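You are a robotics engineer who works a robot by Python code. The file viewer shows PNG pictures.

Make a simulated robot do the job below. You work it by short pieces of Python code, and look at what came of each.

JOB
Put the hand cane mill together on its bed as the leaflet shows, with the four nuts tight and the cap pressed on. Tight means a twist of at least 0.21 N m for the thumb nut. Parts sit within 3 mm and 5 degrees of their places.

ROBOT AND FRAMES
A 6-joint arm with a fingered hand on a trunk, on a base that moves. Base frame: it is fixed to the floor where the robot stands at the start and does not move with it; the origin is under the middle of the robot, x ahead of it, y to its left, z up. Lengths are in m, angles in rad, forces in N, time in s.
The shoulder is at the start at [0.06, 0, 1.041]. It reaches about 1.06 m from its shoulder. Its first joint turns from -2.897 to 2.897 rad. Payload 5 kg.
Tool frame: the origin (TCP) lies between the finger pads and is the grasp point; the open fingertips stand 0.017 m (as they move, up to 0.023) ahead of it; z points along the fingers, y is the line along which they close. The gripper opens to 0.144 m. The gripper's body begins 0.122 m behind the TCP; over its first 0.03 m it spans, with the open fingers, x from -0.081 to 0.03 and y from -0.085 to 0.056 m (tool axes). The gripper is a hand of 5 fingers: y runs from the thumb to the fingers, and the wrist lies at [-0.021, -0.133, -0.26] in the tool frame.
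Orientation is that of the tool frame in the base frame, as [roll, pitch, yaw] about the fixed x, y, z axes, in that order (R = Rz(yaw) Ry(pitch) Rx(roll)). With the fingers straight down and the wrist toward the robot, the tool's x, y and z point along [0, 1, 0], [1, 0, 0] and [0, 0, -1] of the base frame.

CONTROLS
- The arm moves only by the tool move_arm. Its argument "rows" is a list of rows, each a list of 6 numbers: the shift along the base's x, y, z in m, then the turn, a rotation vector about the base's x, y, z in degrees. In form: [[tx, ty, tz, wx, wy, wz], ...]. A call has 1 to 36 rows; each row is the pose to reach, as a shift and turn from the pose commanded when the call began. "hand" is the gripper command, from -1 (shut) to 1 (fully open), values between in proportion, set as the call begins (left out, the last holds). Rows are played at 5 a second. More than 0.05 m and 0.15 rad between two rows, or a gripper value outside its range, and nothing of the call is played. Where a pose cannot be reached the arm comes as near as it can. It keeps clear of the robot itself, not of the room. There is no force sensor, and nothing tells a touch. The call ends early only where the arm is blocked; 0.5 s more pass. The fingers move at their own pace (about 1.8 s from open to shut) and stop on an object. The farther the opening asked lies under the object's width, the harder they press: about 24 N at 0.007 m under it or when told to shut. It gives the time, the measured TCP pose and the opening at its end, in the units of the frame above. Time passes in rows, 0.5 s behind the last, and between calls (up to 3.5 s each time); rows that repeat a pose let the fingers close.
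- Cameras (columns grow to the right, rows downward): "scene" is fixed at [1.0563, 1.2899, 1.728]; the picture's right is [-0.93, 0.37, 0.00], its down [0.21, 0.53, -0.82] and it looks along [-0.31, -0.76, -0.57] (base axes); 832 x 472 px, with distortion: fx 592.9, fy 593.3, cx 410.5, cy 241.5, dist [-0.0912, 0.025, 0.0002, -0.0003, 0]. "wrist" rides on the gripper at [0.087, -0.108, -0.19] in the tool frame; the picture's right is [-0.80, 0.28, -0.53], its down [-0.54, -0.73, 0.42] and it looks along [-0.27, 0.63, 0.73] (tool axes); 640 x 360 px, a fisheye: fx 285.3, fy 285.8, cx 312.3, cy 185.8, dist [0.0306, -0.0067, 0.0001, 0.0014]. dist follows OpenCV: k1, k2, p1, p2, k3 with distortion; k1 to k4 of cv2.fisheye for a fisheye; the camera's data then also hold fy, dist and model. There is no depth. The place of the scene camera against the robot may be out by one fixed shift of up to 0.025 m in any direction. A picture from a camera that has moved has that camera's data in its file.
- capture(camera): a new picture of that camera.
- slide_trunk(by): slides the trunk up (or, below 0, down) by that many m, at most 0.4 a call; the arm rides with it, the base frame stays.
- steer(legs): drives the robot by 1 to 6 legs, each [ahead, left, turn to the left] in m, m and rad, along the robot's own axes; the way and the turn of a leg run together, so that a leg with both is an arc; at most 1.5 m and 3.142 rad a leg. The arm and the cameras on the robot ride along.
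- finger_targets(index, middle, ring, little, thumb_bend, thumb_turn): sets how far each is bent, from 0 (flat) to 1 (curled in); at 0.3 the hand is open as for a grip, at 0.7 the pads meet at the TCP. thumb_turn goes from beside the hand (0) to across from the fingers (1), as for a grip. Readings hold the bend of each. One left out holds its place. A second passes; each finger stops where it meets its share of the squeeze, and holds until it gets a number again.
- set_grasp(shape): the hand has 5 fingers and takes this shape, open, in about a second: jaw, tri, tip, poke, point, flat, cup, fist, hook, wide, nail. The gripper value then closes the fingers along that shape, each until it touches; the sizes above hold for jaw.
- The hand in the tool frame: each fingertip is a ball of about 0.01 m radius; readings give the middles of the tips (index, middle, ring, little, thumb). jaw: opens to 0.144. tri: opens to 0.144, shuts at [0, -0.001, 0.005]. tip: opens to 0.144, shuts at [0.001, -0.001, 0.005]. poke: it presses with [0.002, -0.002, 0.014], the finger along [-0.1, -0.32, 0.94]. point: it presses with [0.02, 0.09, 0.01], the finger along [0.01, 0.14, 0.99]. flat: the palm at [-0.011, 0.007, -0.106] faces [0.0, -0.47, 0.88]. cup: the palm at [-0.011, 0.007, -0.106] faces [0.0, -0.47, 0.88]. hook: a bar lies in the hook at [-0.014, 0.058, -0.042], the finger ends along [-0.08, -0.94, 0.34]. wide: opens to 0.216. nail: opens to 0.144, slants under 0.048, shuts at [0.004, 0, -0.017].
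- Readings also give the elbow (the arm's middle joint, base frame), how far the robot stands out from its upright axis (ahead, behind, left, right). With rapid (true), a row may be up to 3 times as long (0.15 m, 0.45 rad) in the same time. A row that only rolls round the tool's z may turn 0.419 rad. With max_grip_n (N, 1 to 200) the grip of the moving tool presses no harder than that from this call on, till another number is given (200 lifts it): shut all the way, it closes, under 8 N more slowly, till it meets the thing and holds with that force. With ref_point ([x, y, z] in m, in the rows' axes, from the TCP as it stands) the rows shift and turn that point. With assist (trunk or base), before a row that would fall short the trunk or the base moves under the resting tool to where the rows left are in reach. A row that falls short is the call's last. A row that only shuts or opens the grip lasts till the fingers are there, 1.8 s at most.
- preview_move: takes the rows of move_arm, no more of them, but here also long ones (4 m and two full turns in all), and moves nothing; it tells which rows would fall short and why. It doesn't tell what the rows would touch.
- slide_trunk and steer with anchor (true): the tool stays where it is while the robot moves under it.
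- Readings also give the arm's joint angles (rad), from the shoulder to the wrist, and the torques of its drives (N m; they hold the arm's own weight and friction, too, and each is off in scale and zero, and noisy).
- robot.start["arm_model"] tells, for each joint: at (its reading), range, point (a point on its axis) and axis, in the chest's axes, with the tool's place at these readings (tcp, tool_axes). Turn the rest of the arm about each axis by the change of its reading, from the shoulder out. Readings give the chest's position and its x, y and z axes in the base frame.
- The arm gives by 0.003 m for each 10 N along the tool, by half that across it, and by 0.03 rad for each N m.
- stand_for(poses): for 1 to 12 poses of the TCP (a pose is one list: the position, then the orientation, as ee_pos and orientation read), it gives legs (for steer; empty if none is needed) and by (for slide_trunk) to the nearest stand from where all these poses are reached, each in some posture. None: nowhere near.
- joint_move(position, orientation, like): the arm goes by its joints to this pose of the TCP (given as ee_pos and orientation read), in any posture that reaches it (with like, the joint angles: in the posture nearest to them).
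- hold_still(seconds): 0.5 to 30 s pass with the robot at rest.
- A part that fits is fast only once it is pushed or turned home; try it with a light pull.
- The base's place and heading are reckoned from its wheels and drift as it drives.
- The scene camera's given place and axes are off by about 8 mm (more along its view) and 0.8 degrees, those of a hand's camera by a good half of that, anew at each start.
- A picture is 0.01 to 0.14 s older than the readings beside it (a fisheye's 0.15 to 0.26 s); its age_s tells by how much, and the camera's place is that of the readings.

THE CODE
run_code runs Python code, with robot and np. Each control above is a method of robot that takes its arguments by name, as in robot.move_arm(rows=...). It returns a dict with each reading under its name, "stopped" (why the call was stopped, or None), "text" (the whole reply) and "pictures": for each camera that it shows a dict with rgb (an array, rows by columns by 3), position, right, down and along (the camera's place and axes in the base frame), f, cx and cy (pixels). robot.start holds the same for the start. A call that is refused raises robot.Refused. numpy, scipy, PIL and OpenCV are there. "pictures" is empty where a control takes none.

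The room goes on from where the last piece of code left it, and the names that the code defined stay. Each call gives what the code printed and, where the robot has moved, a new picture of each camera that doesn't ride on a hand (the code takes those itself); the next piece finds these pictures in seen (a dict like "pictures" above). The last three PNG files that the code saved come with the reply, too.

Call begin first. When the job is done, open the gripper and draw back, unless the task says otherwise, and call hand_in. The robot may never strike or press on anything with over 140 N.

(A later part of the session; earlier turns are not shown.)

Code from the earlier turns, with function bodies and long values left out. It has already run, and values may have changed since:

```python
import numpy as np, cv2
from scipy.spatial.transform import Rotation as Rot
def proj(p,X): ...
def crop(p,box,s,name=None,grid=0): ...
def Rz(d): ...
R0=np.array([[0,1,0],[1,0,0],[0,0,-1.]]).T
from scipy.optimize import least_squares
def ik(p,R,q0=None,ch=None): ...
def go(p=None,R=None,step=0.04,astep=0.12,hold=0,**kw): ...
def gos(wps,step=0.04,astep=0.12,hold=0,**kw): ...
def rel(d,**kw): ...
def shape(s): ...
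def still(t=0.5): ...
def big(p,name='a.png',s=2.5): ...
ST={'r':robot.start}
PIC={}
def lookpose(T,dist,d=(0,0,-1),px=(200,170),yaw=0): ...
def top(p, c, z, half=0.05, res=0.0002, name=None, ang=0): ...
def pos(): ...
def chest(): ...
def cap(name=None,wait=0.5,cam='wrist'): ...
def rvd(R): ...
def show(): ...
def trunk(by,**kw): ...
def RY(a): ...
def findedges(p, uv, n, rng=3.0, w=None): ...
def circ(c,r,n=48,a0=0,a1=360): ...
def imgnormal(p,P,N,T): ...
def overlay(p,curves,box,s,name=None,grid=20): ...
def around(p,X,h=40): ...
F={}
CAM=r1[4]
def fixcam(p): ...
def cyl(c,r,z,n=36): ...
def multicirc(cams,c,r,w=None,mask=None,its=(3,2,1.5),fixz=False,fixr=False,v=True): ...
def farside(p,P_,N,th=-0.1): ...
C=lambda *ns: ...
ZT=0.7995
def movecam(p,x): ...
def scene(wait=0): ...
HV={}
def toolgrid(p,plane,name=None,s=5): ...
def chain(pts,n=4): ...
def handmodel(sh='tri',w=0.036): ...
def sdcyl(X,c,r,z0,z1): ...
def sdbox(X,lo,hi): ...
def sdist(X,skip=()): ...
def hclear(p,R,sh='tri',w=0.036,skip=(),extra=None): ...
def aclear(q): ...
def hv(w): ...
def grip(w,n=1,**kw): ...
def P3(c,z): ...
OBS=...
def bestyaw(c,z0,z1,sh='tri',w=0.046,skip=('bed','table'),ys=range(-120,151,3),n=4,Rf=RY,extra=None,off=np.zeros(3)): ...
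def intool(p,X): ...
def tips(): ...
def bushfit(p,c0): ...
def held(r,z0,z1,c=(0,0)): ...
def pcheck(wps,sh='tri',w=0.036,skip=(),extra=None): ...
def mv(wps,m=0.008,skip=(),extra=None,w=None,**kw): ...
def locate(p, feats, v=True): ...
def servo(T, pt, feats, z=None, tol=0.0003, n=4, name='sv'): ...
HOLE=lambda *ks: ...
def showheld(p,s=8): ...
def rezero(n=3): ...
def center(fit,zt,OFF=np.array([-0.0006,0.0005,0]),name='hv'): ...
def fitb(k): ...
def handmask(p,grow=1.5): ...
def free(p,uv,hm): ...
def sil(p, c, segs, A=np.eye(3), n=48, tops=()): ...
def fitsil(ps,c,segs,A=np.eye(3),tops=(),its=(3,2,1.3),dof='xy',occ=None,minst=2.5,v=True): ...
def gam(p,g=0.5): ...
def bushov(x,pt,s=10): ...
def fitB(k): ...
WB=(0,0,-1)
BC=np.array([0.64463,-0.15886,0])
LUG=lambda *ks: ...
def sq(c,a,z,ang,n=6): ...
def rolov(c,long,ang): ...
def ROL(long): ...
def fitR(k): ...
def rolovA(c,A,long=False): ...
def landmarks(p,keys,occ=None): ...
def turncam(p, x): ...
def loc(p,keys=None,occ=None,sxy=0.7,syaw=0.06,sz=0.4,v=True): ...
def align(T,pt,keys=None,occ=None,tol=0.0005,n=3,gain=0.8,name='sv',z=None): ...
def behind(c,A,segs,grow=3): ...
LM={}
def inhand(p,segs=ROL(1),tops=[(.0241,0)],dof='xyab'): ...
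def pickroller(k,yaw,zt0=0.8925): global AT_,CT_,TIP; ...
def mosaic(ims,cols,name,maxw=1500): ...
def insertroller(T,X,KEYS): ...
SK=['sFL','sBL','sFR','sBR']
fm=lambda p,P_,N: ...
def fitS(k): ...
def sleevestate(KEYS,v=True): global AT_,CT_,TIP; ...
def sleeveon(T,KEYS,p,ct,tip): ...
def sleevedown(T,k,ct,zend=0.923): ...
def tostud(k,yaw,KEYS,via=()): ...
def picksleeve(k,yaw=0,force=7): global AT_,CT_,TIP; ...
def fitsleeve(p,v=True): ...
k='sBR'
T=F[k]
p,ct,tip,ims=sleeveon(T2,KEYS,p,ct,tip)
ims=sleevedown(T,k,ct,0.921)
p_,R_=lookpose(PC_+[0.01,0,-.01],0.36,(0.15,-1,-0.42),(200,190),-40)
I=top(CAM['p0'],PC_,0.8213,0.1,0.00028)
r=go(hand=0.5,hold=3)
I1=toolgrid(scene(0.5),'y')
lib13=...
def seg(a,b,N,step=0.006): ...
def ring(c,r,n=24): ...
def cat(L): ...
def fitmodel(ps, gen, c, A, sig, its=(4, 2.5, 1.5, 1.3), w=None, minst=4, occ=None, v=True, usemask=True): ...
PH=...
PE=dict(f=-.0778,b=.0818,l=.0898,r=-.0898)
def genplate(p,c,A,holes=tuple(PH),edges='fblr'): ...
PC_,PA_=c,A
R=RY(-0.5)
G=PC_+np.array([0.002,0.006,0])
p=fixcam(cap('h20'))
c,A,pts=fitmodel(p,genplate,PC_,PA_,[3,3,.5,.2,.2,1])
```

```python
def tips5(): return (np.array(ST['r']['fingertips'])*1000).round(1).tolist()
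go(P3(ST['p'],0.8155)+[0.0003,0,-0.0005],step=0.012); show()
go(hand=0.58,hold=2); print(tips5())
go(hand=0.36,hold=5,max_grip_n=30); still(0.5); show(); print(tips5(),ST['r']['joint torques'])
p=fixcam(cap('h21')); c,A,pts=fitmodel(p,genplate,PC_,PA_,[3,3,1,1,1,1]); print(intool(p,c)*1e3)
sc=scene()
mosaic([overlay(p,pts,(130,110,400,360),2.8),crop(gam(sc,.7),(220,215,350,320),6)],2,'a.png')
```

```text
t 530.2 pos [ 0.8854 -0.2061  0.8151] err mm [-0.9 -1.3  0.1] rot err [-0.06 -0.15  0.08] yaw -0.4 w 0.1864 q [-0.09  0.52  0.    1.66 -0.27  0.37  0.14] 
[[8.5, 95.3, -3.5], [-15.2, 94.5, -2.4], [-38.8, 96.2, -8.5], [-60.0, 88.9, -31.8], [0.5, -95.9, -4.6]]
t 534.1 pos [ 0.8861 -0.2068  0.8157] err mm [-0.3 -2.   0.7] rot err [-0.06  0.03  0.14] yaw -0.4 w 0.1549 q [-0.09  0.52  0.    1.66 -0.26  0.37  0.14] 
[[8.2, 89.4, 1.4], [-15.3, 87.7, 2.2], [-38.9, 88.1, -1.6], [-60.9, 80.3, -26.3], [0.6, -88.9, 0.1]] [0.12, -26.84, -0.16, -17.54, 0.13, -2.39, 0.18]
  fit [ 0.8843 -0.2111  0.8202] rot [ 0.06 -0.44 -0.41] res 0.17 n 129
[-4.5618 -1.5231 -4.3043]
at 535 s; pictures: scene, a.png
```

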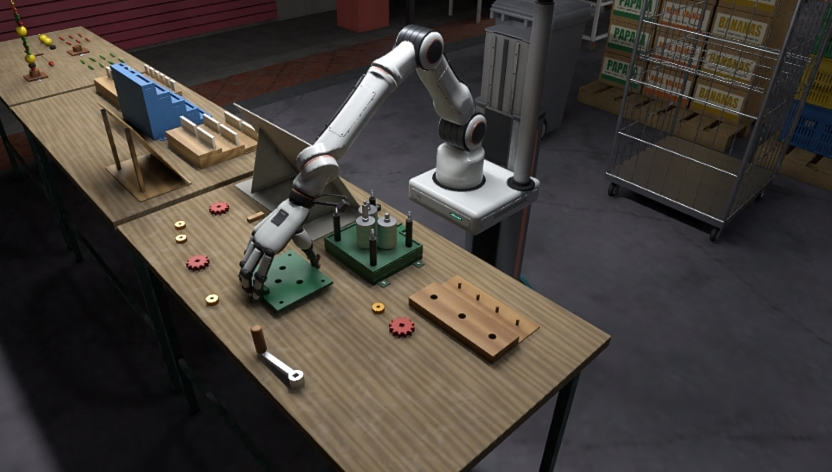

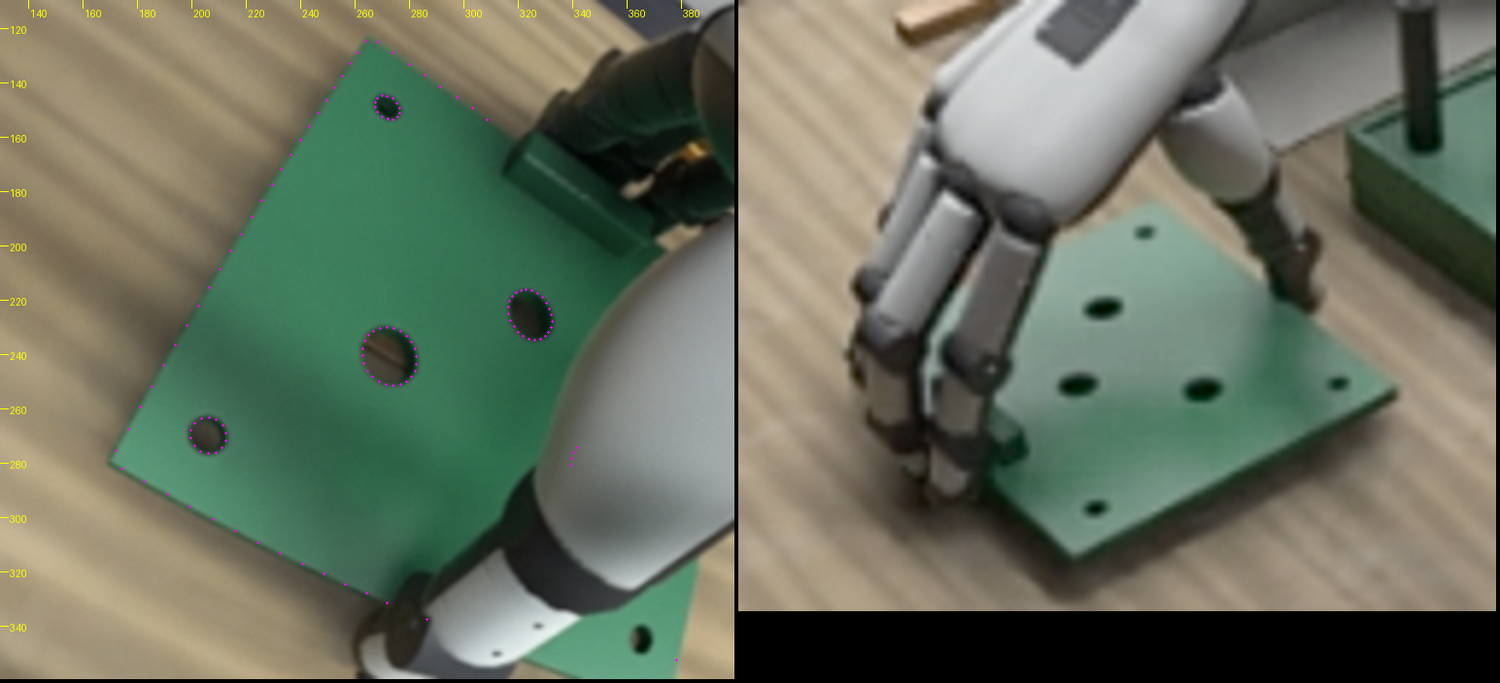

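```python
gp=lambda p,c,A:genplate(p,c,A,holes=('L','C','FL','BL','FR'),edges='')
def platefit(p,c,A,sig=[3,3,3,2,2,2],v=False):
    return fitmodel(p,gp,c,A,sig,w=(0,1,0),usemask=False,v=v)
c,A,pts=platefit(p,PC_,PA_,v=True); CT0,AT0=intool(p,c),p['tR'].T@A; print(CT0*1e3,rvd(AT0@R0).round(2))
print('true',intool(p,PC_)*1e3,rvd(p['tR'].T@PA_@R0).round(2)); CTT,ATT=intool(p,PC_),p['tR'].T@PA_
rel([0,0,0.015],step=0.003); show(); print(tips5(),ST['r']['joint torques'])
p=fixcam(cap('h22')); c,A,pts=platefit(p,p['tp']+p['tR']@CT0,p['tR']@AT0,v=True); print(intool(p,c)*1e3,rvd(p['tR'].T@A@R0).round(2))
sc=scene()
mosaic([overlay(p,pts,(130,110,400,360),2.8),overlay(gam(sc,.7),[genplate(sc,c,A)[0]@A.T+c],(220,215,350,320),6)],2,'a.png')
```

```text
fit [ 0.8836 -0.2107  0.8213] rot [-0.05 -0.08 -0.58] res 0.13 n 90
[-4.1427 -2.1935 -5.4021] [-0.13 -0.03  0.19]
true [-4.3685 -1.8267 -5.2655] [-0.09 -0.04  0.09]
t 535.9 pos [ 0.8861 -0.206   0.8308] err mm [-0.2 -1.1  0.8] rot err [ 0.06 -0.15  0.08] yaw -0.4 w 0.1548 q [-0.09  0.5   0.    1.65 -0.26  0.4   0.12] 
[[8.2, 89.4, 1.4], [-15.3, 87.7, 2.2], [-38.9, 88.1, -1.6], [-60.9, 80.3, -26.3], [0.3, -87.9, 0.5]] [0.2, -31.72, -0.07, -21.98, 0.18, -2.8, 0.13]
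  fit [ 0.8842 -0.2098  0.8344] rot [ 0.35 -0.27 -0.73] res 0.13 n 87
[-3.9429 -1.9066 -4.667 ] [-0.21  0.3   0.31]
at 536 s; pictures: scene, a.png
```

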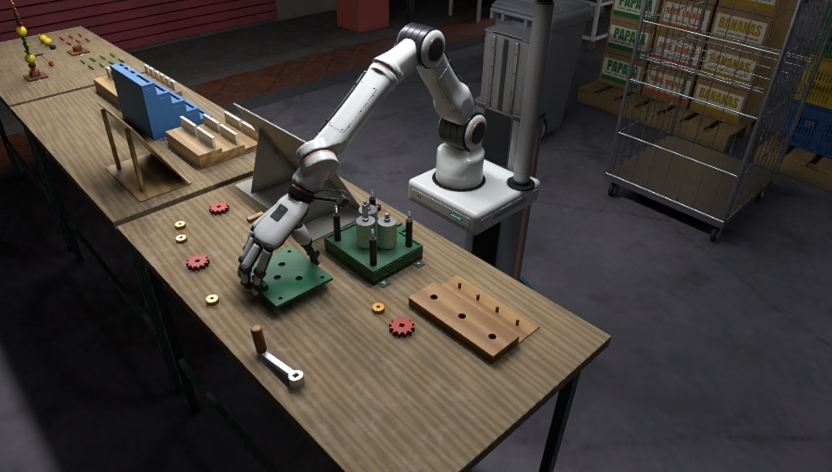

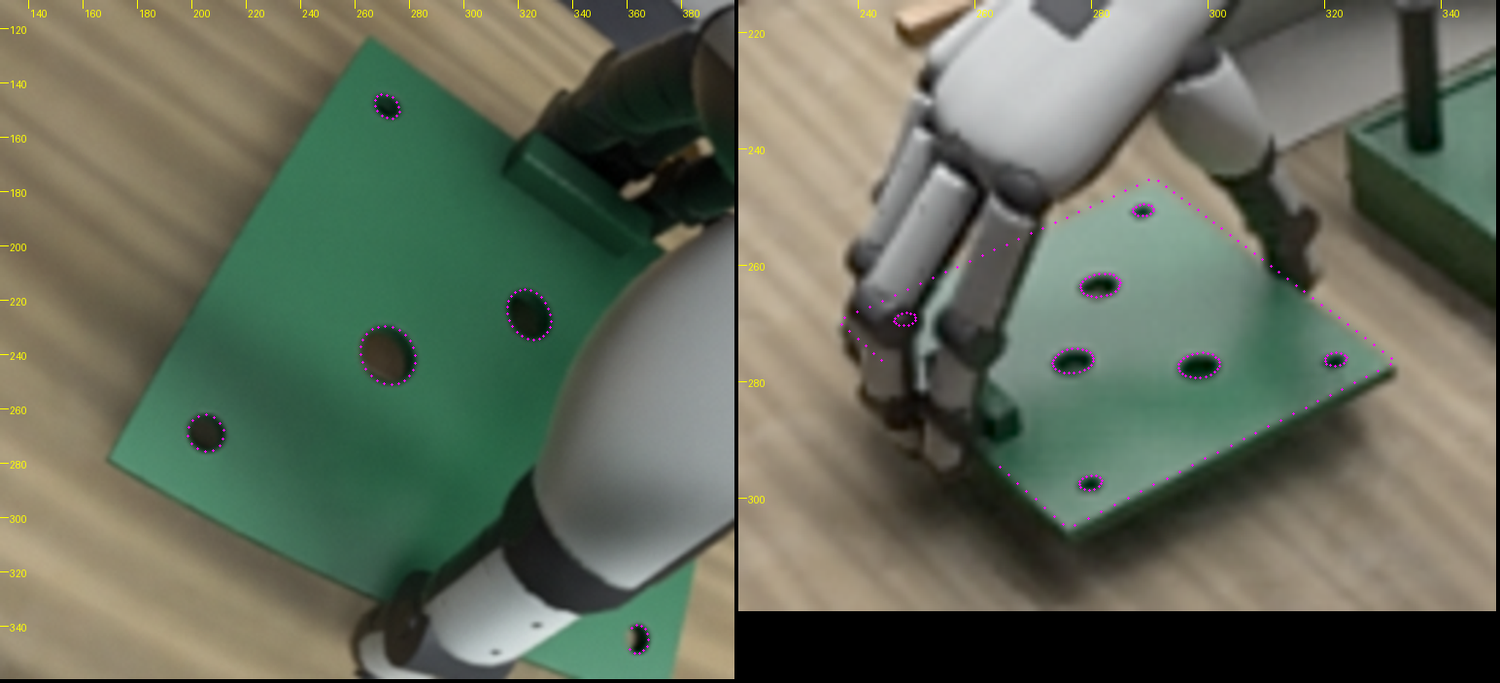

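```python
CT_,AT_=intool(p,c),p['tR'].T@A
def platepose(cw,Aw):
    R=Aw@AT_.T; return np.array(cw)-R@CT_,R
del OBS['plate']
exp_=np.array([[x,y,0,.004] for x in np.linspace(-.093,.085,6) for y in np.linspace(-.078,.078,6)])
AB=Rz(-0.42); TC=BC+np.array([-0.0003,-0.0001,0])
gos([(P3(ST['p'],0.9),None)],step=0.015)
p_,R_=platepose(P3(TC,1.012),AB)
mv([(np.array([0.87,-0.16,1.008]),R_),(p_,R_),(p_-[0,0,.022],R_)],w=0.155,extra=exp_,step=0.02,m=0.004); show()
def platestate(keys=('lFL','lBL'),name='sv'):
    global CT_,AT_
    p=loc(fixcam(cap(name)),list(keys),sxy=0.45); c,A,pts=platefit(p,p['tp']+p['tR']@CT_,p['tR']@AT_,sig=[1,1,.5,.5,.5,.5])
    print('  plate off mm',((c-P3(TC,0))*1e3).round(2),'rot',rvd(A@AB.T).round(2),'in hand',(intool(p,c)*1e3).round(1),'z err %.1f'%((p['tp'][2]-ST['p'][2])*1e3),ST['r']['joint torques'])
    CT_,AT_=intool(p,c),p['tR'].T@A
    return p,c,A,pts
p,c,A,pts=platestate()
sc=scene()
mosaic([overlay(p,pts+[cyl(F[k],.003,.9428,10) for k in SK]+[cyl(F['RC'],.0038,.974,10)],(110,110,400,360),2.8),overlay(gam(sc,.7),[genplate(sc,c,A)[0]@A.T+c],(310,160,430,270),6)],2,'a.png')
```

```text
t 542.4 pos [ 0.6467 -0.1567  0.9845] err mm [ 0.4 -1.6 -0.8] rot err [-0.04 -0.17  0.1 ] yaw -0.0 w 0.1546 q [-0.29 -0.28  0.    2.18 -0.49  0.74  0.28] 
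  loc [ 0.26  0.03  0.03  0.   -0.01 -0.01] {'lFL': 0.06}
  plate off mm [  0.28  -1.32 988.74] rot [-0.64 -0.01  0.13] in hand [-3.9 -1.7 -4.3] z err -0.9 [0.52, -14.9, -0.06, -22.88, -0.57, -2.72, 0.17]
at 543 s; pictures: scene, a.png
```

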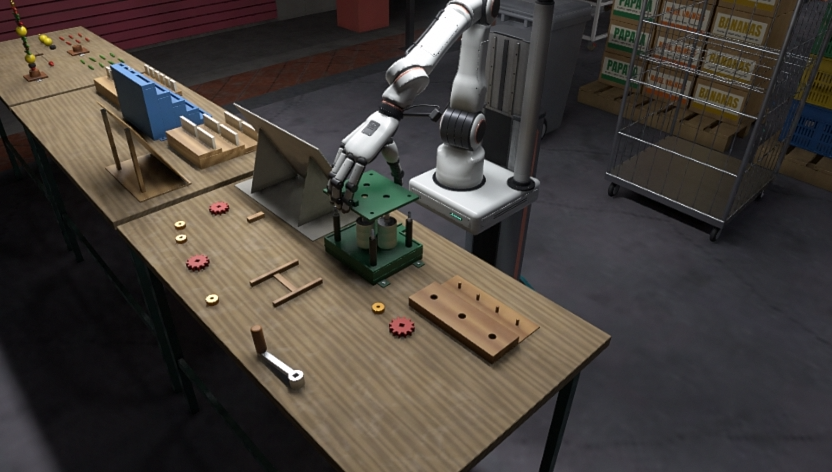

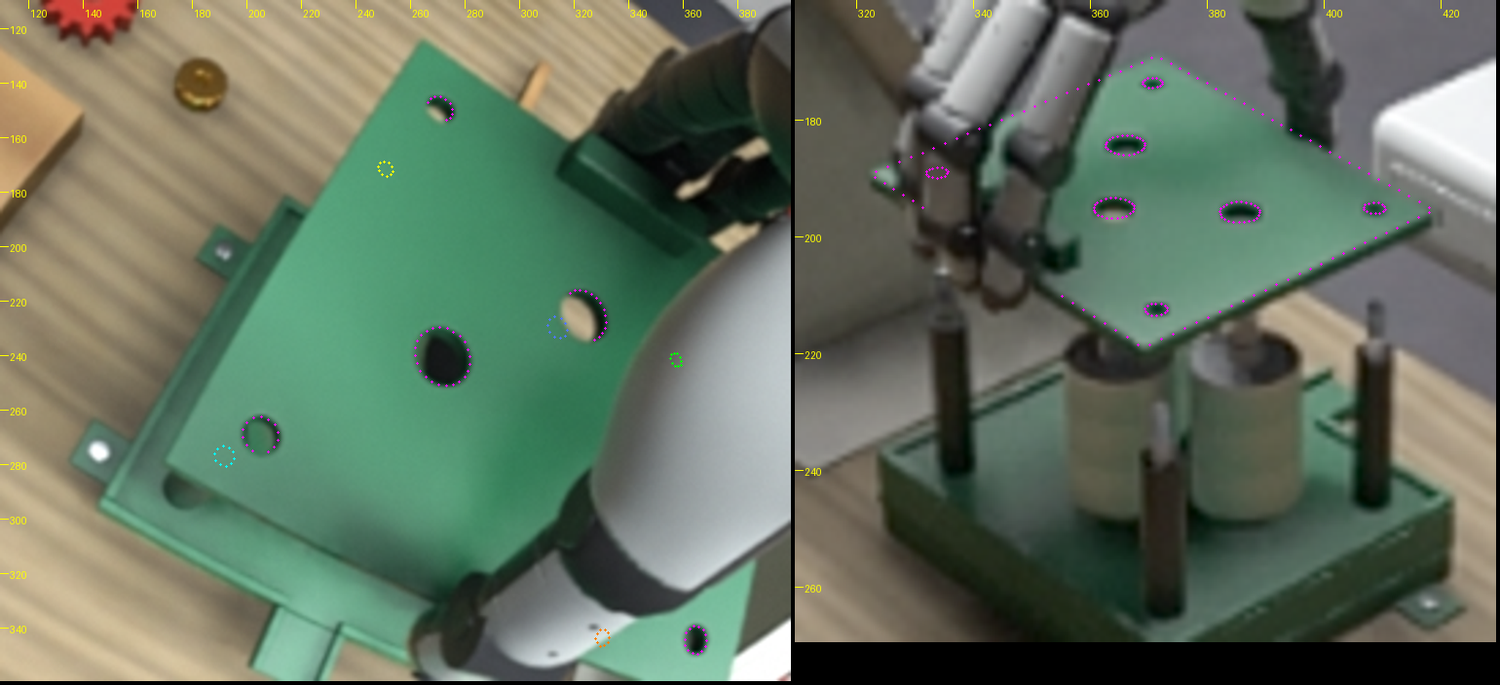

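```python
def platefit(p,c,A,sig=[3,3,3,2,2,2],v=False):
    return fitmodel(p,lambda p,c,A:genplate(p,c,A,holes=('L','C','FL','BL','FR'),edges=''),c,A,sig,w=None,usemask=False,v=v,its=(2,1.5,1.2))
h22=fixcam(PIC['h22']); c,A,_=platefit(h22,h22['tp']+h22['tR']@CT0,h22['tR']@AT0); CT1,AT1=intool(h22,c),h22['tR'].T@A; print(CT1*1e3,rvd(AT1@R0).round(2))
c,A,_=platefit(p,p['tp']+p['tR']@CT1,p['tR']@AT1); print(intool(p,c)*1e3,rvd(p['tR'].T@A@R0).round(2),(c-TC)*1e3,rvd(A@AB.T).round(2))
c2,A2,_=fitmodel(sc,lambda p,c,A:genplate(p,c,A,holes=('L','C','R','FL','BL','FR'),edges=''),c,A,[2,2,.4,.3,.3,1],its=(2,1.5),w=(0,1,0)); print((c2-TC)*1e3)
CT_,AT_=CT1,AT1
def platestate(keys=('lFL','lBL'),name='sv'):
    p=loc(fixcam(cap(name)),list(keys),sxy=0.45); c,A,pts=platefit(p,p['tp']+p['tR']@CT_,p['tR']@AT_,sig=[1,1,.6,.6,.6,.5])
    print('  plate off mm',((c-P3(TC,0))*1e3).round(2),'rot',rvd(A@AB.T).round(2),'in hand',((intool(p,c)-CT_)*1e3).round(1),rvd(A@(p['tR']@AT_).T).round(1),'z err %.1f'%((p['tp'][2]-ST['p'][2])*1e3),ST['r']['joint torques'])
    return p,c,A,pts
rel([0,0.0010,-0.013],step=0.004)
p,c,A,pts=platestate()
```

```text
[-3.9315 -1.9269 -4.6812] [-0.19  0.31  0.31]
[-3.9408 -1.557  -4.0316] [-0.   -0.55  0.27] [  0.3897  -1.3586 988.4895] [-0.85  0.02  0.05]
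  fit [ 0.6441 -0.1605  0.9885] rot [-0.81 -0.47 -0.28] res 0.16 n 114
[ -0.2733  -1.5455 988.514 ]
  loc [ 0.13 -0.07  0.01 -0.   -0.01 -0.  ] {'lFL': 0.03}
  plate off mm [ -0.24  -0.62 976.5 ] rot [-0.88 -0.25  0.15] in hand [0.  0.3 0.6] [-0.9  0.   0.1] z err 0.1 [0.29, -15.33, -0.04, -22.67, -0.59, -2.72, 0.17]
at 545 s; pictures: scene
```

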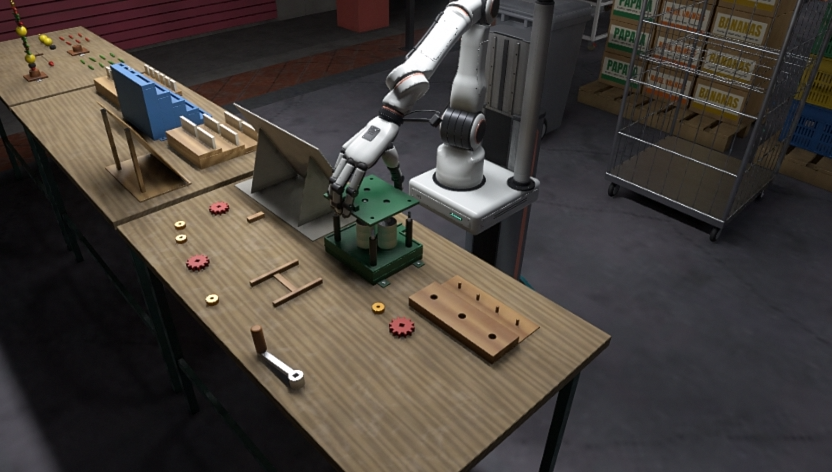

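```python
def platemove(c,A,z,gain=1.0,rot=1.0,step=0.004,T=None):
    T=TC if T is None else T
    dR=Rot.from_rotvec(np.radians(rvd(AB@A.T))*rot).as_matrix()
    d=P3((T-c)*gain,z-c[2])
    Rn=dR@ST['R']; pn=ST['p']+ST['R']@CT_+d-Rn@CT_
    go(pn,Rn,step=step)
CT_,AT_=intool(p,c),p['tR'].T@A
platemove(c,A,0.973); p,c,A,pts=platestate()
platemove(c,A,0.9545,gain=0.7,rot=0.6,step=0.003); p,c,A,pts=platestate()
sc=scene(); c2,A2,_=fitmodel(sc,lambda p,c,A:genplate(p,c,A,holes=('L','R','FL','BL','FR'),edges=''),c,A,[2,2,.4,.3,.3,1],its=(2,1.5),w=(0,1,0)); print((c2-TC)*1e3)
mosaic([overlay(gam(p,.7),pts+[cyl(F[k],.003,.9428,10) for k in SK]+[cyl(F['RC'],.0038,.974,10)],(150,120,380,360),3.2),overlay(gam(sc,.7),[],(310,160,430,270),6)],2,'a.png')
```

```text
loc [-0.1  -0.87 -0.03 -0.03  0.    0.01] {'lFL': 0.13}
  plate off mm [  0.4    0.54 974.06] rot [-0.38 -0.12  0.15] in hand [-0.1  0.1  0.1] [-0.2 -0.  -0.1] z err 1.2 [0.25, -15.17, -0.01, -22.81, -0.54, -2.67, 0.19]
  loc [ 0.16 -0.31  0.   -0.01 -0.01  0.  ] {'lFL': 0.08}
  plate off mm [ -0.05  -0.57 952.99] rot [-0.31  0.46  0.32] in hand [-0.3  0.   0.4] [-0.5  0.1  0.2] z err -0.0 [0.27, -15.55, -0.09, -22.5, -0.45, -2.65, 0.17]
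  fit [ 0.6453 -0.1584  0.9529] rot [-0.6   0.2  -0.12] res 0.13 n 90
[  0.9305   0.6014 952.9142]
at 548 s; pictures: scene, a.png
```

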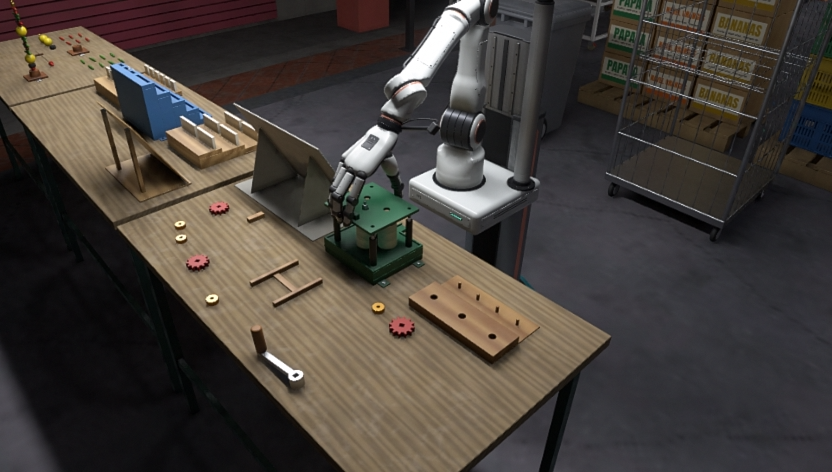

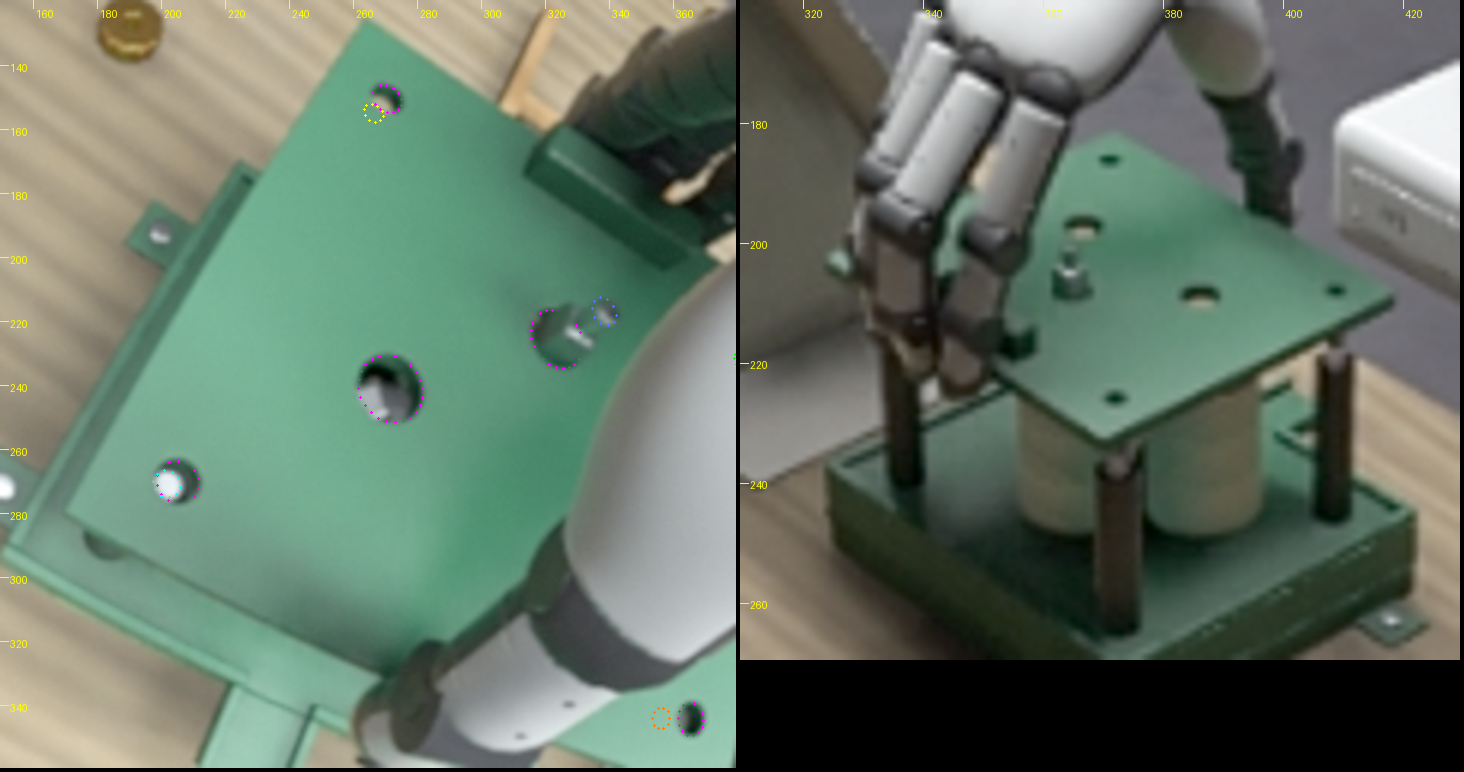

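```python
LM['sFLb']=(F['sFL'],.003,WB,False)
KEYS=('lFL','sFLb')
platemove(c,A,0.9535,gain=0.6,rot=0.8); p,c,A,pts=platestate(KEYS)
platemove(c,A,0.9475,gain=0.6,rot=0,step=0.002); p,c,A,pts=platestate(KEYS)
sc=scene()
mosaic([overlay(gam(p,.7),pts+[cyl(F[k],.003,.9428,10) for k in SK],(150,120,380,360),3.2),overlay(gam(sc,.7),[],(310,160,430,270),6)],2,'a.png')
```

```text
loc [ 0.16  0.01 -0.07 -0.03 -0.02 -0.01] {'lFL': 0.18, 'sFLb': 0.09}
  plate off mm [ -0.15  -0.2  953.31] rot [-0.08 -0.01 -0.14] in hand [-0.3  0.1  0.3] [-0.7 -0.1  0.2] z err -0.2 [0.32, -15.23, -0.06, -22.73, -0.45, -2.64, 0.14]
  loc [-0.06 -0.23 -0.07 -0.03  0.01  0.01] {'lFL': 0.17, 'sFLb': 0.07}
  plate off mm [  0.17   0.15 947.48] rot [-0.13  0.12 -0.34] in hand [-0.3  0.3  0.7] [-0.7  0.  -0. ] z err 0.1 [0.38, -15.29, 0.07, -22.71, -0.43, -2.64, 0.16]
at 550 s; pictures: scene, a.png
```

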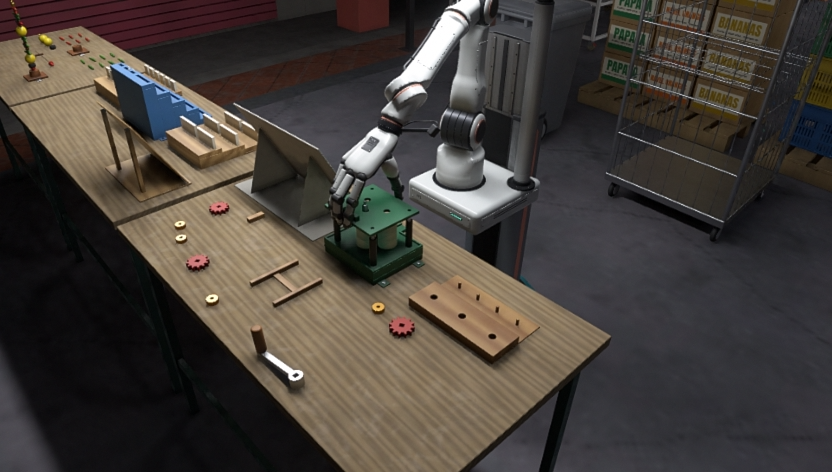

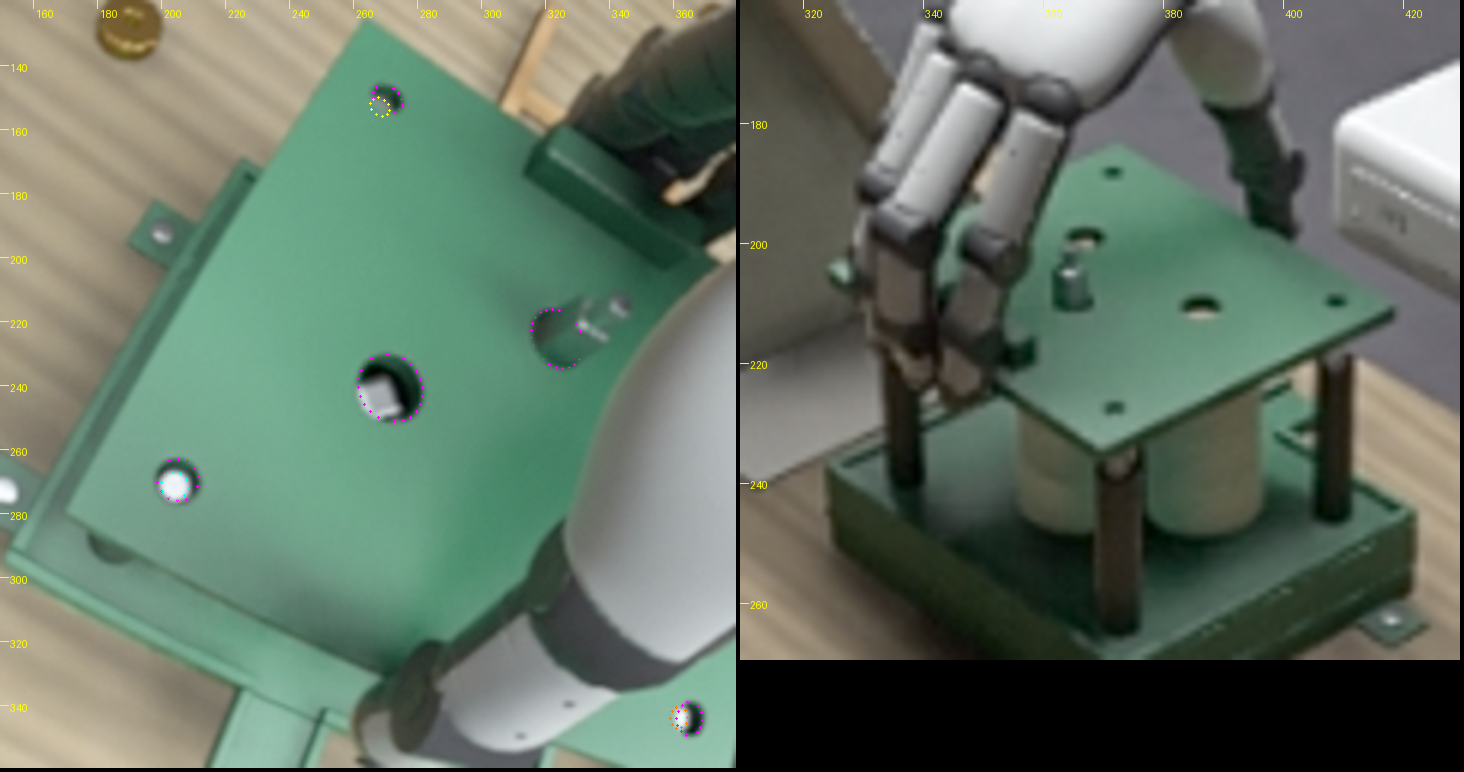

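```python
for z in (0.9425,0.936,0.9305,0.927):
    platemove(c,A,z,gain=0.5,rot=0,step=0.002); p,c,A,pts=platestate(KEYS)
    if c[2]-z>0.002 or np.abs(rvd(A@AB.T)[:2]).max()>1.2 or ST['r']['joint torques'][3]>-19.5: print('held up'); break
sc=scene()
mosaic([overlay(gam(p,.7),pts+[cyl(F[k],.003,.9428,10) for k in SK],(150,120,380,360),3.2),overlay(gam(sc,.7),[],(310,160,430,270),6)],2,'a.png')
```

```text
loc [ 0.05 -0.24  0.01 -0.01  0.01  0.01] {'lFL': 0.08, 'sFLb': 0.04}
  plate off mm [ -0.84   0.77 943.1 ] rot [ 0.43 -0.21 -0.29] in hand [ 0.2 -0.5 -0.5] [-0.2 -0.3  0. ] z err -0.5 [0.36, -15.36, -0.15, -22.32, -0.45, -2.66, 0.21]
  loc [ 0.07 -0.45 -0.01 -0.03  0.01  0.01] {'lFL': 0.17, 'sFLb': 0.06}
  plate off mm [ -0.64   0.97 936.49] rot [ 0.3   0.2  -0.25] in hand [ 0.2 -0.2 -0.1] [-0.3  0.1  0. ] z err 0.4 [0.34, -15.7, -0.1, -22.16, -0.44, -2.65, 0.2]
  loc [ 0.   -0.35  0.01 -0.02  0.02  0.01] {'lFL': 0.16, 'sFLb': 0.07}
  plate off mm [  1.01  -0.74 928.89] rot [ 0.73 -0.05 -0.7 ] in hand [-0.6  0.1  0.1] [ 0.1 -0.2 -0.4] z err -1.0 [0.52, -15.86, -0.04, -22.63, -0.42, -2.96, 0.25]
  loc [ 0.55 -0.07  0.06 -0.02  0.02 -0.  ] {'lFL': 0.14, 'sFLb': 0.12}
  plate off mm [  0.16   0.59 927.32] rot [ 0.43  0.22 -0.1 ] in hand [ 0.4 -0.8  0.2] [-0.2  0.1  0.1] z err -0.6 [0.56, -15.74, -0.08, -22.72, -0.47, -2.93, 0.29]
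at 557 s; pictures: scene, a.png
```

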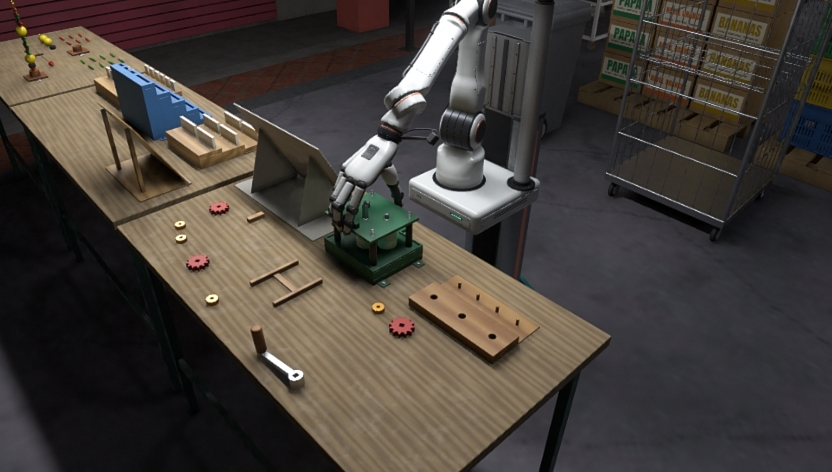

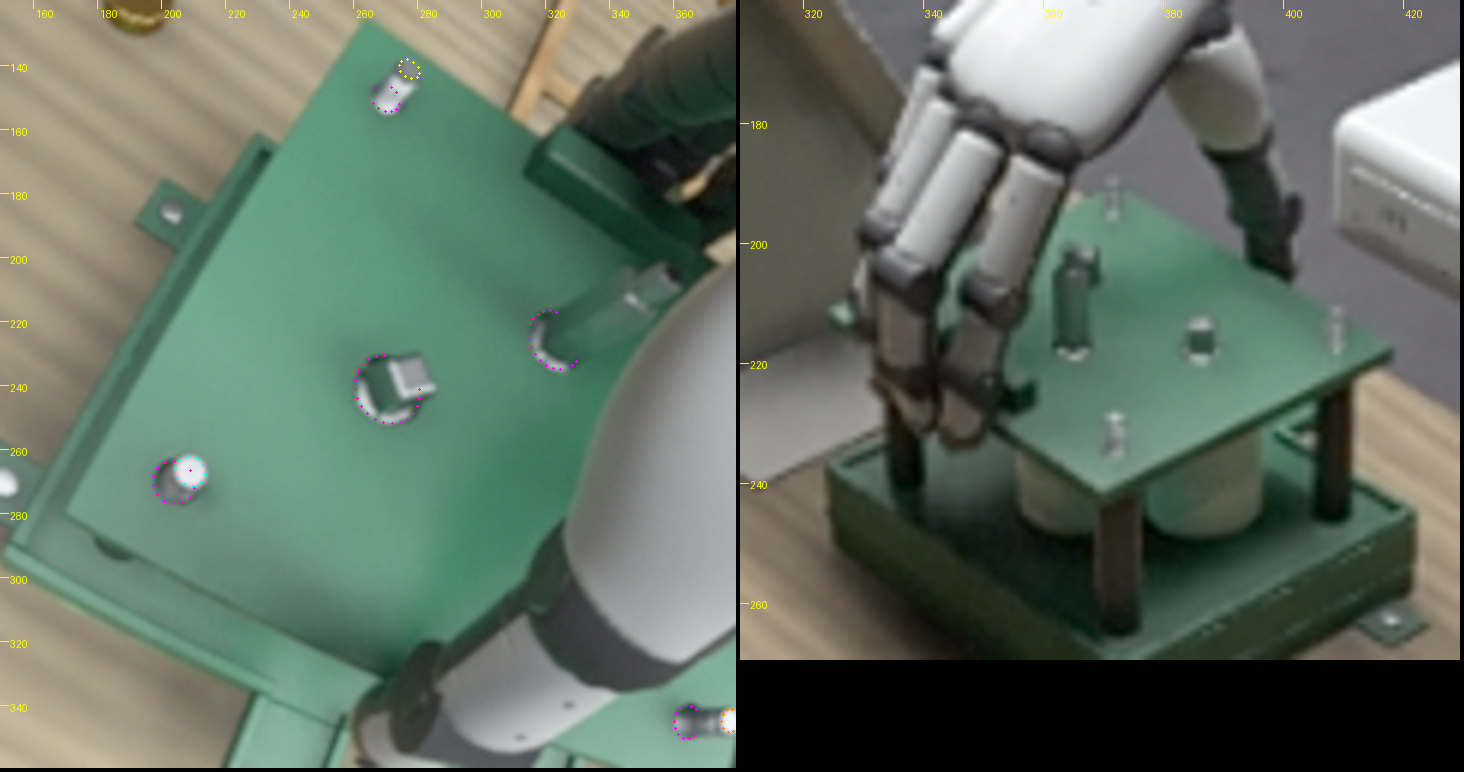

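```python
platemove(c,A,0.9248,gain=0.5,rot=0.5,step=0.001); p,c,A,pts=platestate(KEYS)
go(hand=0.66,hold=4); print(tips5())
rel([0,0,0.085],step=0.015)
p=loc(fixcam(cap('c12')),SK+['lFL']); sc=scene()
c,A,pts=fitmodel([p,sc],lambda p,c,A:genplate(p,c,A,holes=(),edges='fblr') if p['model']=='fisheye' else genplate(p,c,A,holes=(),edges='fr'),P3(TC,0.925),AB,[2,2,2,1,1,1],its=(2,1.5,1.2))
print((c-BC)*1e3,rvd(A@AB.T))
mosaic([overlay(gam(p,.7),[pts[0]],(120,150,360,360),3.2),overlay(gam(sc,.7),[pts[1]],(310,175,430,285),6)],2,'a.png')
```

```text
loc [ 0.08 -0.42 -0.04 -0.04  0.01  0.01] {'lFL': 0.2, 'sFLb': 0.07}
  plate off mm [  0.46   0.55 926.72] rot [ 0.37 -0.05 -0.14] in hand [ 0.3 -0.3 -0.1] [ 0. -0.  0.] z err 1.0 [0.1, -14.41, -0.11, -19.74, -0.43, -2.21, 0.11]
[[8.1, 99.2, -6.9], [-15.6, 100.4, -5.6], [-39.5, 100.1, -11.1], [-61.7, 94.7, -36.6], [-0.7, -99.8, -8.3]]
  loc [-0.47 -0.51  0.1  -0.01  0.01  0.06] {'sFL': 0.12, 'sBL': 0.08, 'sBR': 0.34, 'lFL': 0.12}
  fit [ 0.6444 -0.159   0.9258] rot [ 0.39 -1.01 -0.37] res 0.09 n 115
[ -0.1994  -0.1387 925.8456] [ 0.3867 -1.0096  0.049 ]
at 563 s; pictures: scene, a.png
```

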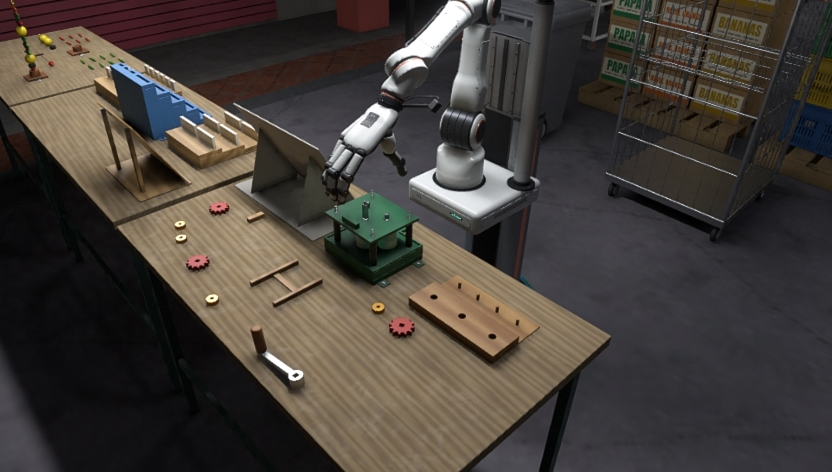

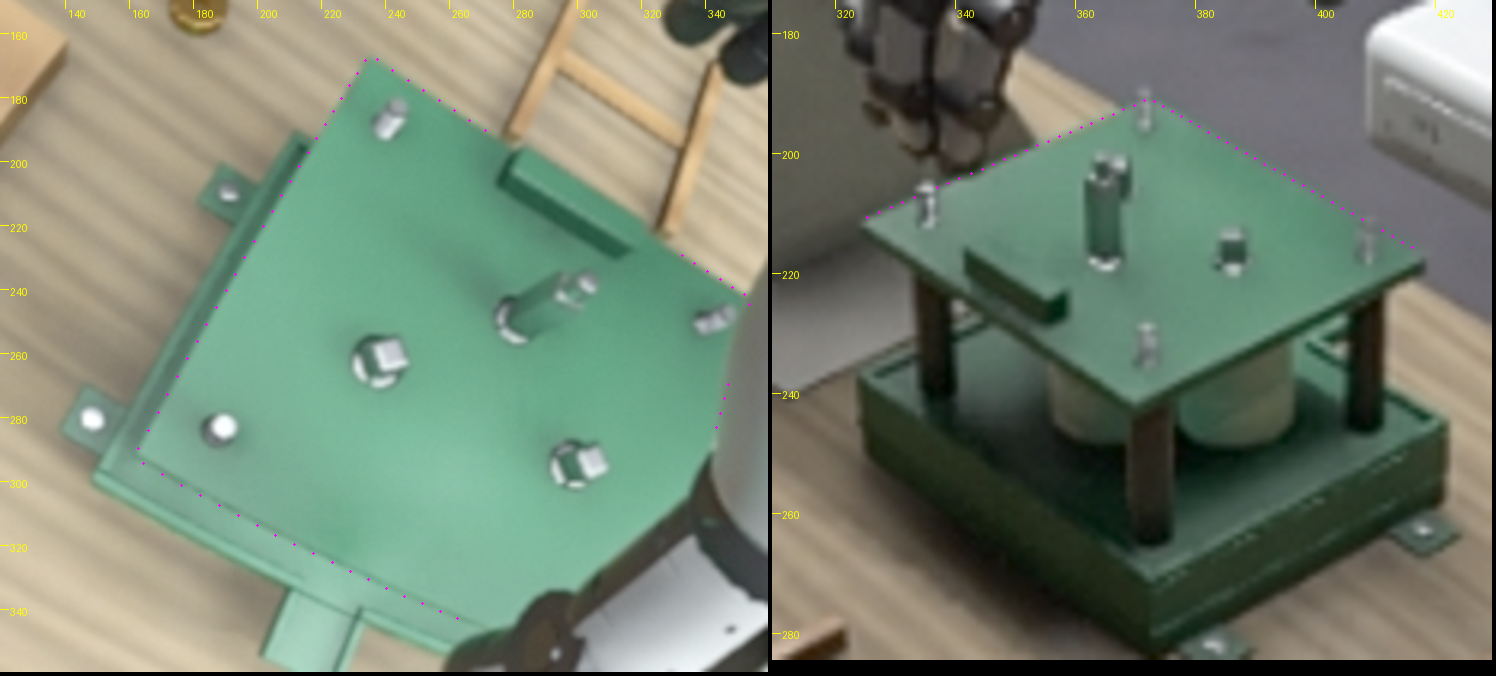

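```python
ZP=0.9265
OBS['top']=('b',(0.566,-0.2495,0.917),(0.727,-0.0685,ZP)); OBS['rib']=('b',(0.7115,-0.188,0.92),(0.727,-0.131,0.943)); OBS['batten']=('b',(0.82,-0.27,0.79),(0.95,-0.15,0.815))
for k in ('RL','RC','RR'): del LM[k]
del LM['sFLb']
shape('tri'); grip(0.044,2)
def window(k,z,w=0.042,m=0.006):
    ys=np.arange(-200,201,5); cl=[hclear(P3(F[k],z),RY(y),'tri',w,('top','bed','table',k,'S'+k[1:],'n'+k[1:])) for y in ys]
    out=[]; s=None
    for y,c in zip(ys,cl):
        if c[0]>=m and s is None: s=y
        if c[0]<m and s is not None: out.append((int(s),int(y-5),c[1])); s=None
    if s is not None: out.append((int(s),200,''))
    return out
for k in SK: print(k,window(k,0.944))
c0,C0=chest(); print(c0)
for dz in (0,0.08,-0.06):
  for k in SK:
    res=[]
    for sgn in (1,-1):
        q=ik(P3(F[k],0.945),RY(0),[-0.2,-0.1,0,2.2,-0.3,0.6,0],(c0+[0,0,dz],C0))[0]; y=0; m5=q[5]
        while abs(y)<200:
            q2,e=ik(P3(F[k],0.945),RY(y+sgn*5),q,(c0+[0,0,dz],C0))
            if e>1e-3: break
            q=q2; y+=sgn*5; m5=min(m5,q[5])
        res.append((y,round(m5,2)))
    print(dz,k,res)
```

```text
sFL [(-200, -80, 'RLs'), (5, 125, 'RLs'), (160, 200, '')]
sBL [(-200, -125, 'rib'), (-25, 75, 'rib'), (135, 200, '')]
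sFR [(-200, -160, 'RRs'), (-125, -5, 'RRs'), (80, 200, '')]
sBR [(-200, -135, 'rib'), (-75, -65, 'leaf'), (-10, 25, 'rib'), (145, 200, '')]
[ 0.1248 -0.2724  0.9916]
0 sFL [(140, np.float64(0.58)), (-200, np.float64(0.76))]
0 sBL [(135, np.float64(0.56)), (-145, np.float64(0.66))]
0 sFR [(120, np.float64(0.62)), (-200, np.float64(0.63))]
0 sBR [(120, np.float64(0.55)), (-200, np.float64(0.55))]
0.08 sFL [(145, np.float64(0.31)), (-195, np.float64(0.54))]
0.08 sBL [(140, np.float64(0.33)), (-200, np.float64(0.46))]
0.08 sFR [(125, np.float64(0.34)), (-200, np.float64(0.34))]
0.08 sBR [(125, np.float64(0.31)), (-200, np.float64(0.31))]
-0.06 sFL [(140, np.float64(0.77)), (-200, np.float64(0.92))]
-0.06 sBL [(135, np.float64(0.73)), (-120, np.float64(0.82))]
-0.06 sFR [(120, np.float64(0.81)), (-200, np.float64(0.82))]
-0.06 sBR [(120, np.float64(0.73)), (-145, np.float64(0.73))]
at 566 s; pictures: scene
```

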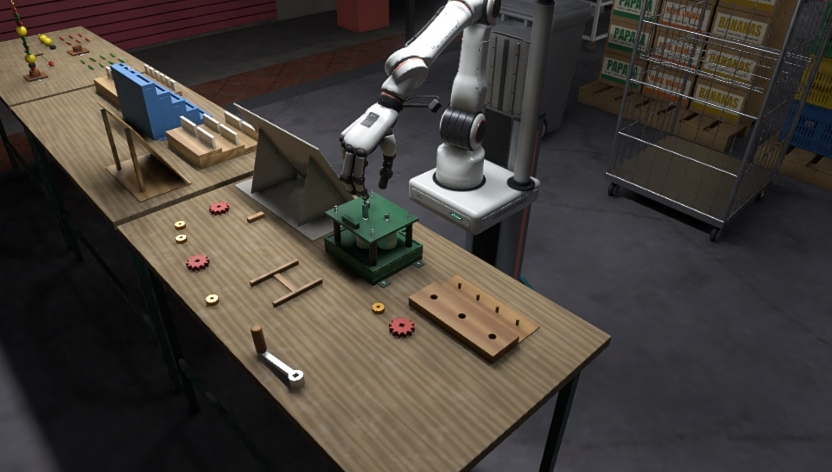

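```python
NUT=[(.0141,-.012,0)]
def fitN(k): 
    def f(p):
        c,A,pts=fitsil(p,F[k],NUT,tops=[(.004,0)],v=False); return c
    return f
F['n4'][2]=0.8115
print(bestyaw(F['n4'],0.817,0.9,w=0.044,skip=('n4','table'),ys=range(-60,70,10)))
R=RY(10)
mv([(P3(ST['p'],1.03),None),(P3(F['n4'],1.0),R),(P3(F['n4'],0.85),R)],skip=('n4',))
p,c,d=center(fitN('n4'),0.826,OFF=np.array([-0.0002,0.0008,0]))
mv([(ST['p']+d,None)],skip=('n4','table'),step=0.012)
for i in range(9):
    rel([0,0,-0.0013]); r=ST['r']; tq=r['joint torques']; print('cmd %.1f meas %.1f'%((ST['p'][2]-ZT)*1e3,(pos()[2]-ZT)*1e3),tq[1],tq[3],tq[5],tips())
    if i==0: t0=tq[1]
    if tq[1]-t0>2.5: break
p=fixcam(cap('h23')); sc=scene(); c=fitN('n4')(p); print(intool(p,c)*1e3)
mosaic([overlay(gam(p,.7),[cyl(c,.0141,c[2],24)],(260,190,360,300),6),crop(gam(sc,.7),around(sc,c,28),12)],2,'a.png')
```

```text
[((0.0304, 'gC'), 10), ((0.0207, 'top'), -40)]
  part [0.7796 0.0173 0.8115] in tool [ 1.8  0.5 35.5] move [ -0.7   2.  -21. ]
cmd 28.2 meas 27.5 -26.12 -16.88 -1.72 [[11.8, 31.8, 6.3], [-12.7, 32.6, 6.1], [0.0, -33.0, 3.9]]
cmd 26.9 meas 26.8 -25.7 -17.22 -1.74 [[11.8, 31.8, 6.3], [-12.7, 32.6, 6.1], [0.0, -33.0, 3.9]]
cmd 25.6 meas 24.2 -25.44 -17.55 -1.56 [[11.8, 31.8, 6.3], [-12.7, 32.6, 6.1], [0.0, -33.0, 3.9]]
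cmd 24.3 meas 22.3 -26.01 -17.42 -1.71 [[11.8, 31.8, 6.3], [-12.7, 32.6, 6.1], [0.0, -33.0, 3.9]]
cmd 23.0 meas 22.5 -25.61 -17.78 -1.66 [[11.8, 31.8, 6.3], [-12.7, 32.6, 6.1], [0.0, -33.0, 3.9]]
cmd 21.7 meas 22.2 -25.75 -17.1 -1.67 [[11.8, 31.8, 6.3], [-12.7, 32.6, 6.1], [0.0, -33.0, 3.9]]
cmd 20.4 meas 22.1 -25.52 -17.51 -1.73 [[11.8, 31.8, 6.3], [-12.7, 32.6, 6.1], [0.0, -33.0, 3.9]]
cmd 19.1 meas 19.8 -25.77 -17.4 -1.68 [[11.8, 31.8, 6.3], [-12.7, 32.6, 6.1], [0.0, -33.0, 3.9]]
cmd 17.8 meas 17.5 -25.56 -17.08 -1.69 [[11.8, 31.8, 6.3], [-12.7, 32.6, 6.1], [0.0, -33.0, 3.9]]
[-0.4311  1.5648  6.1401]
at 576 s; pictures: scene, a.png
```

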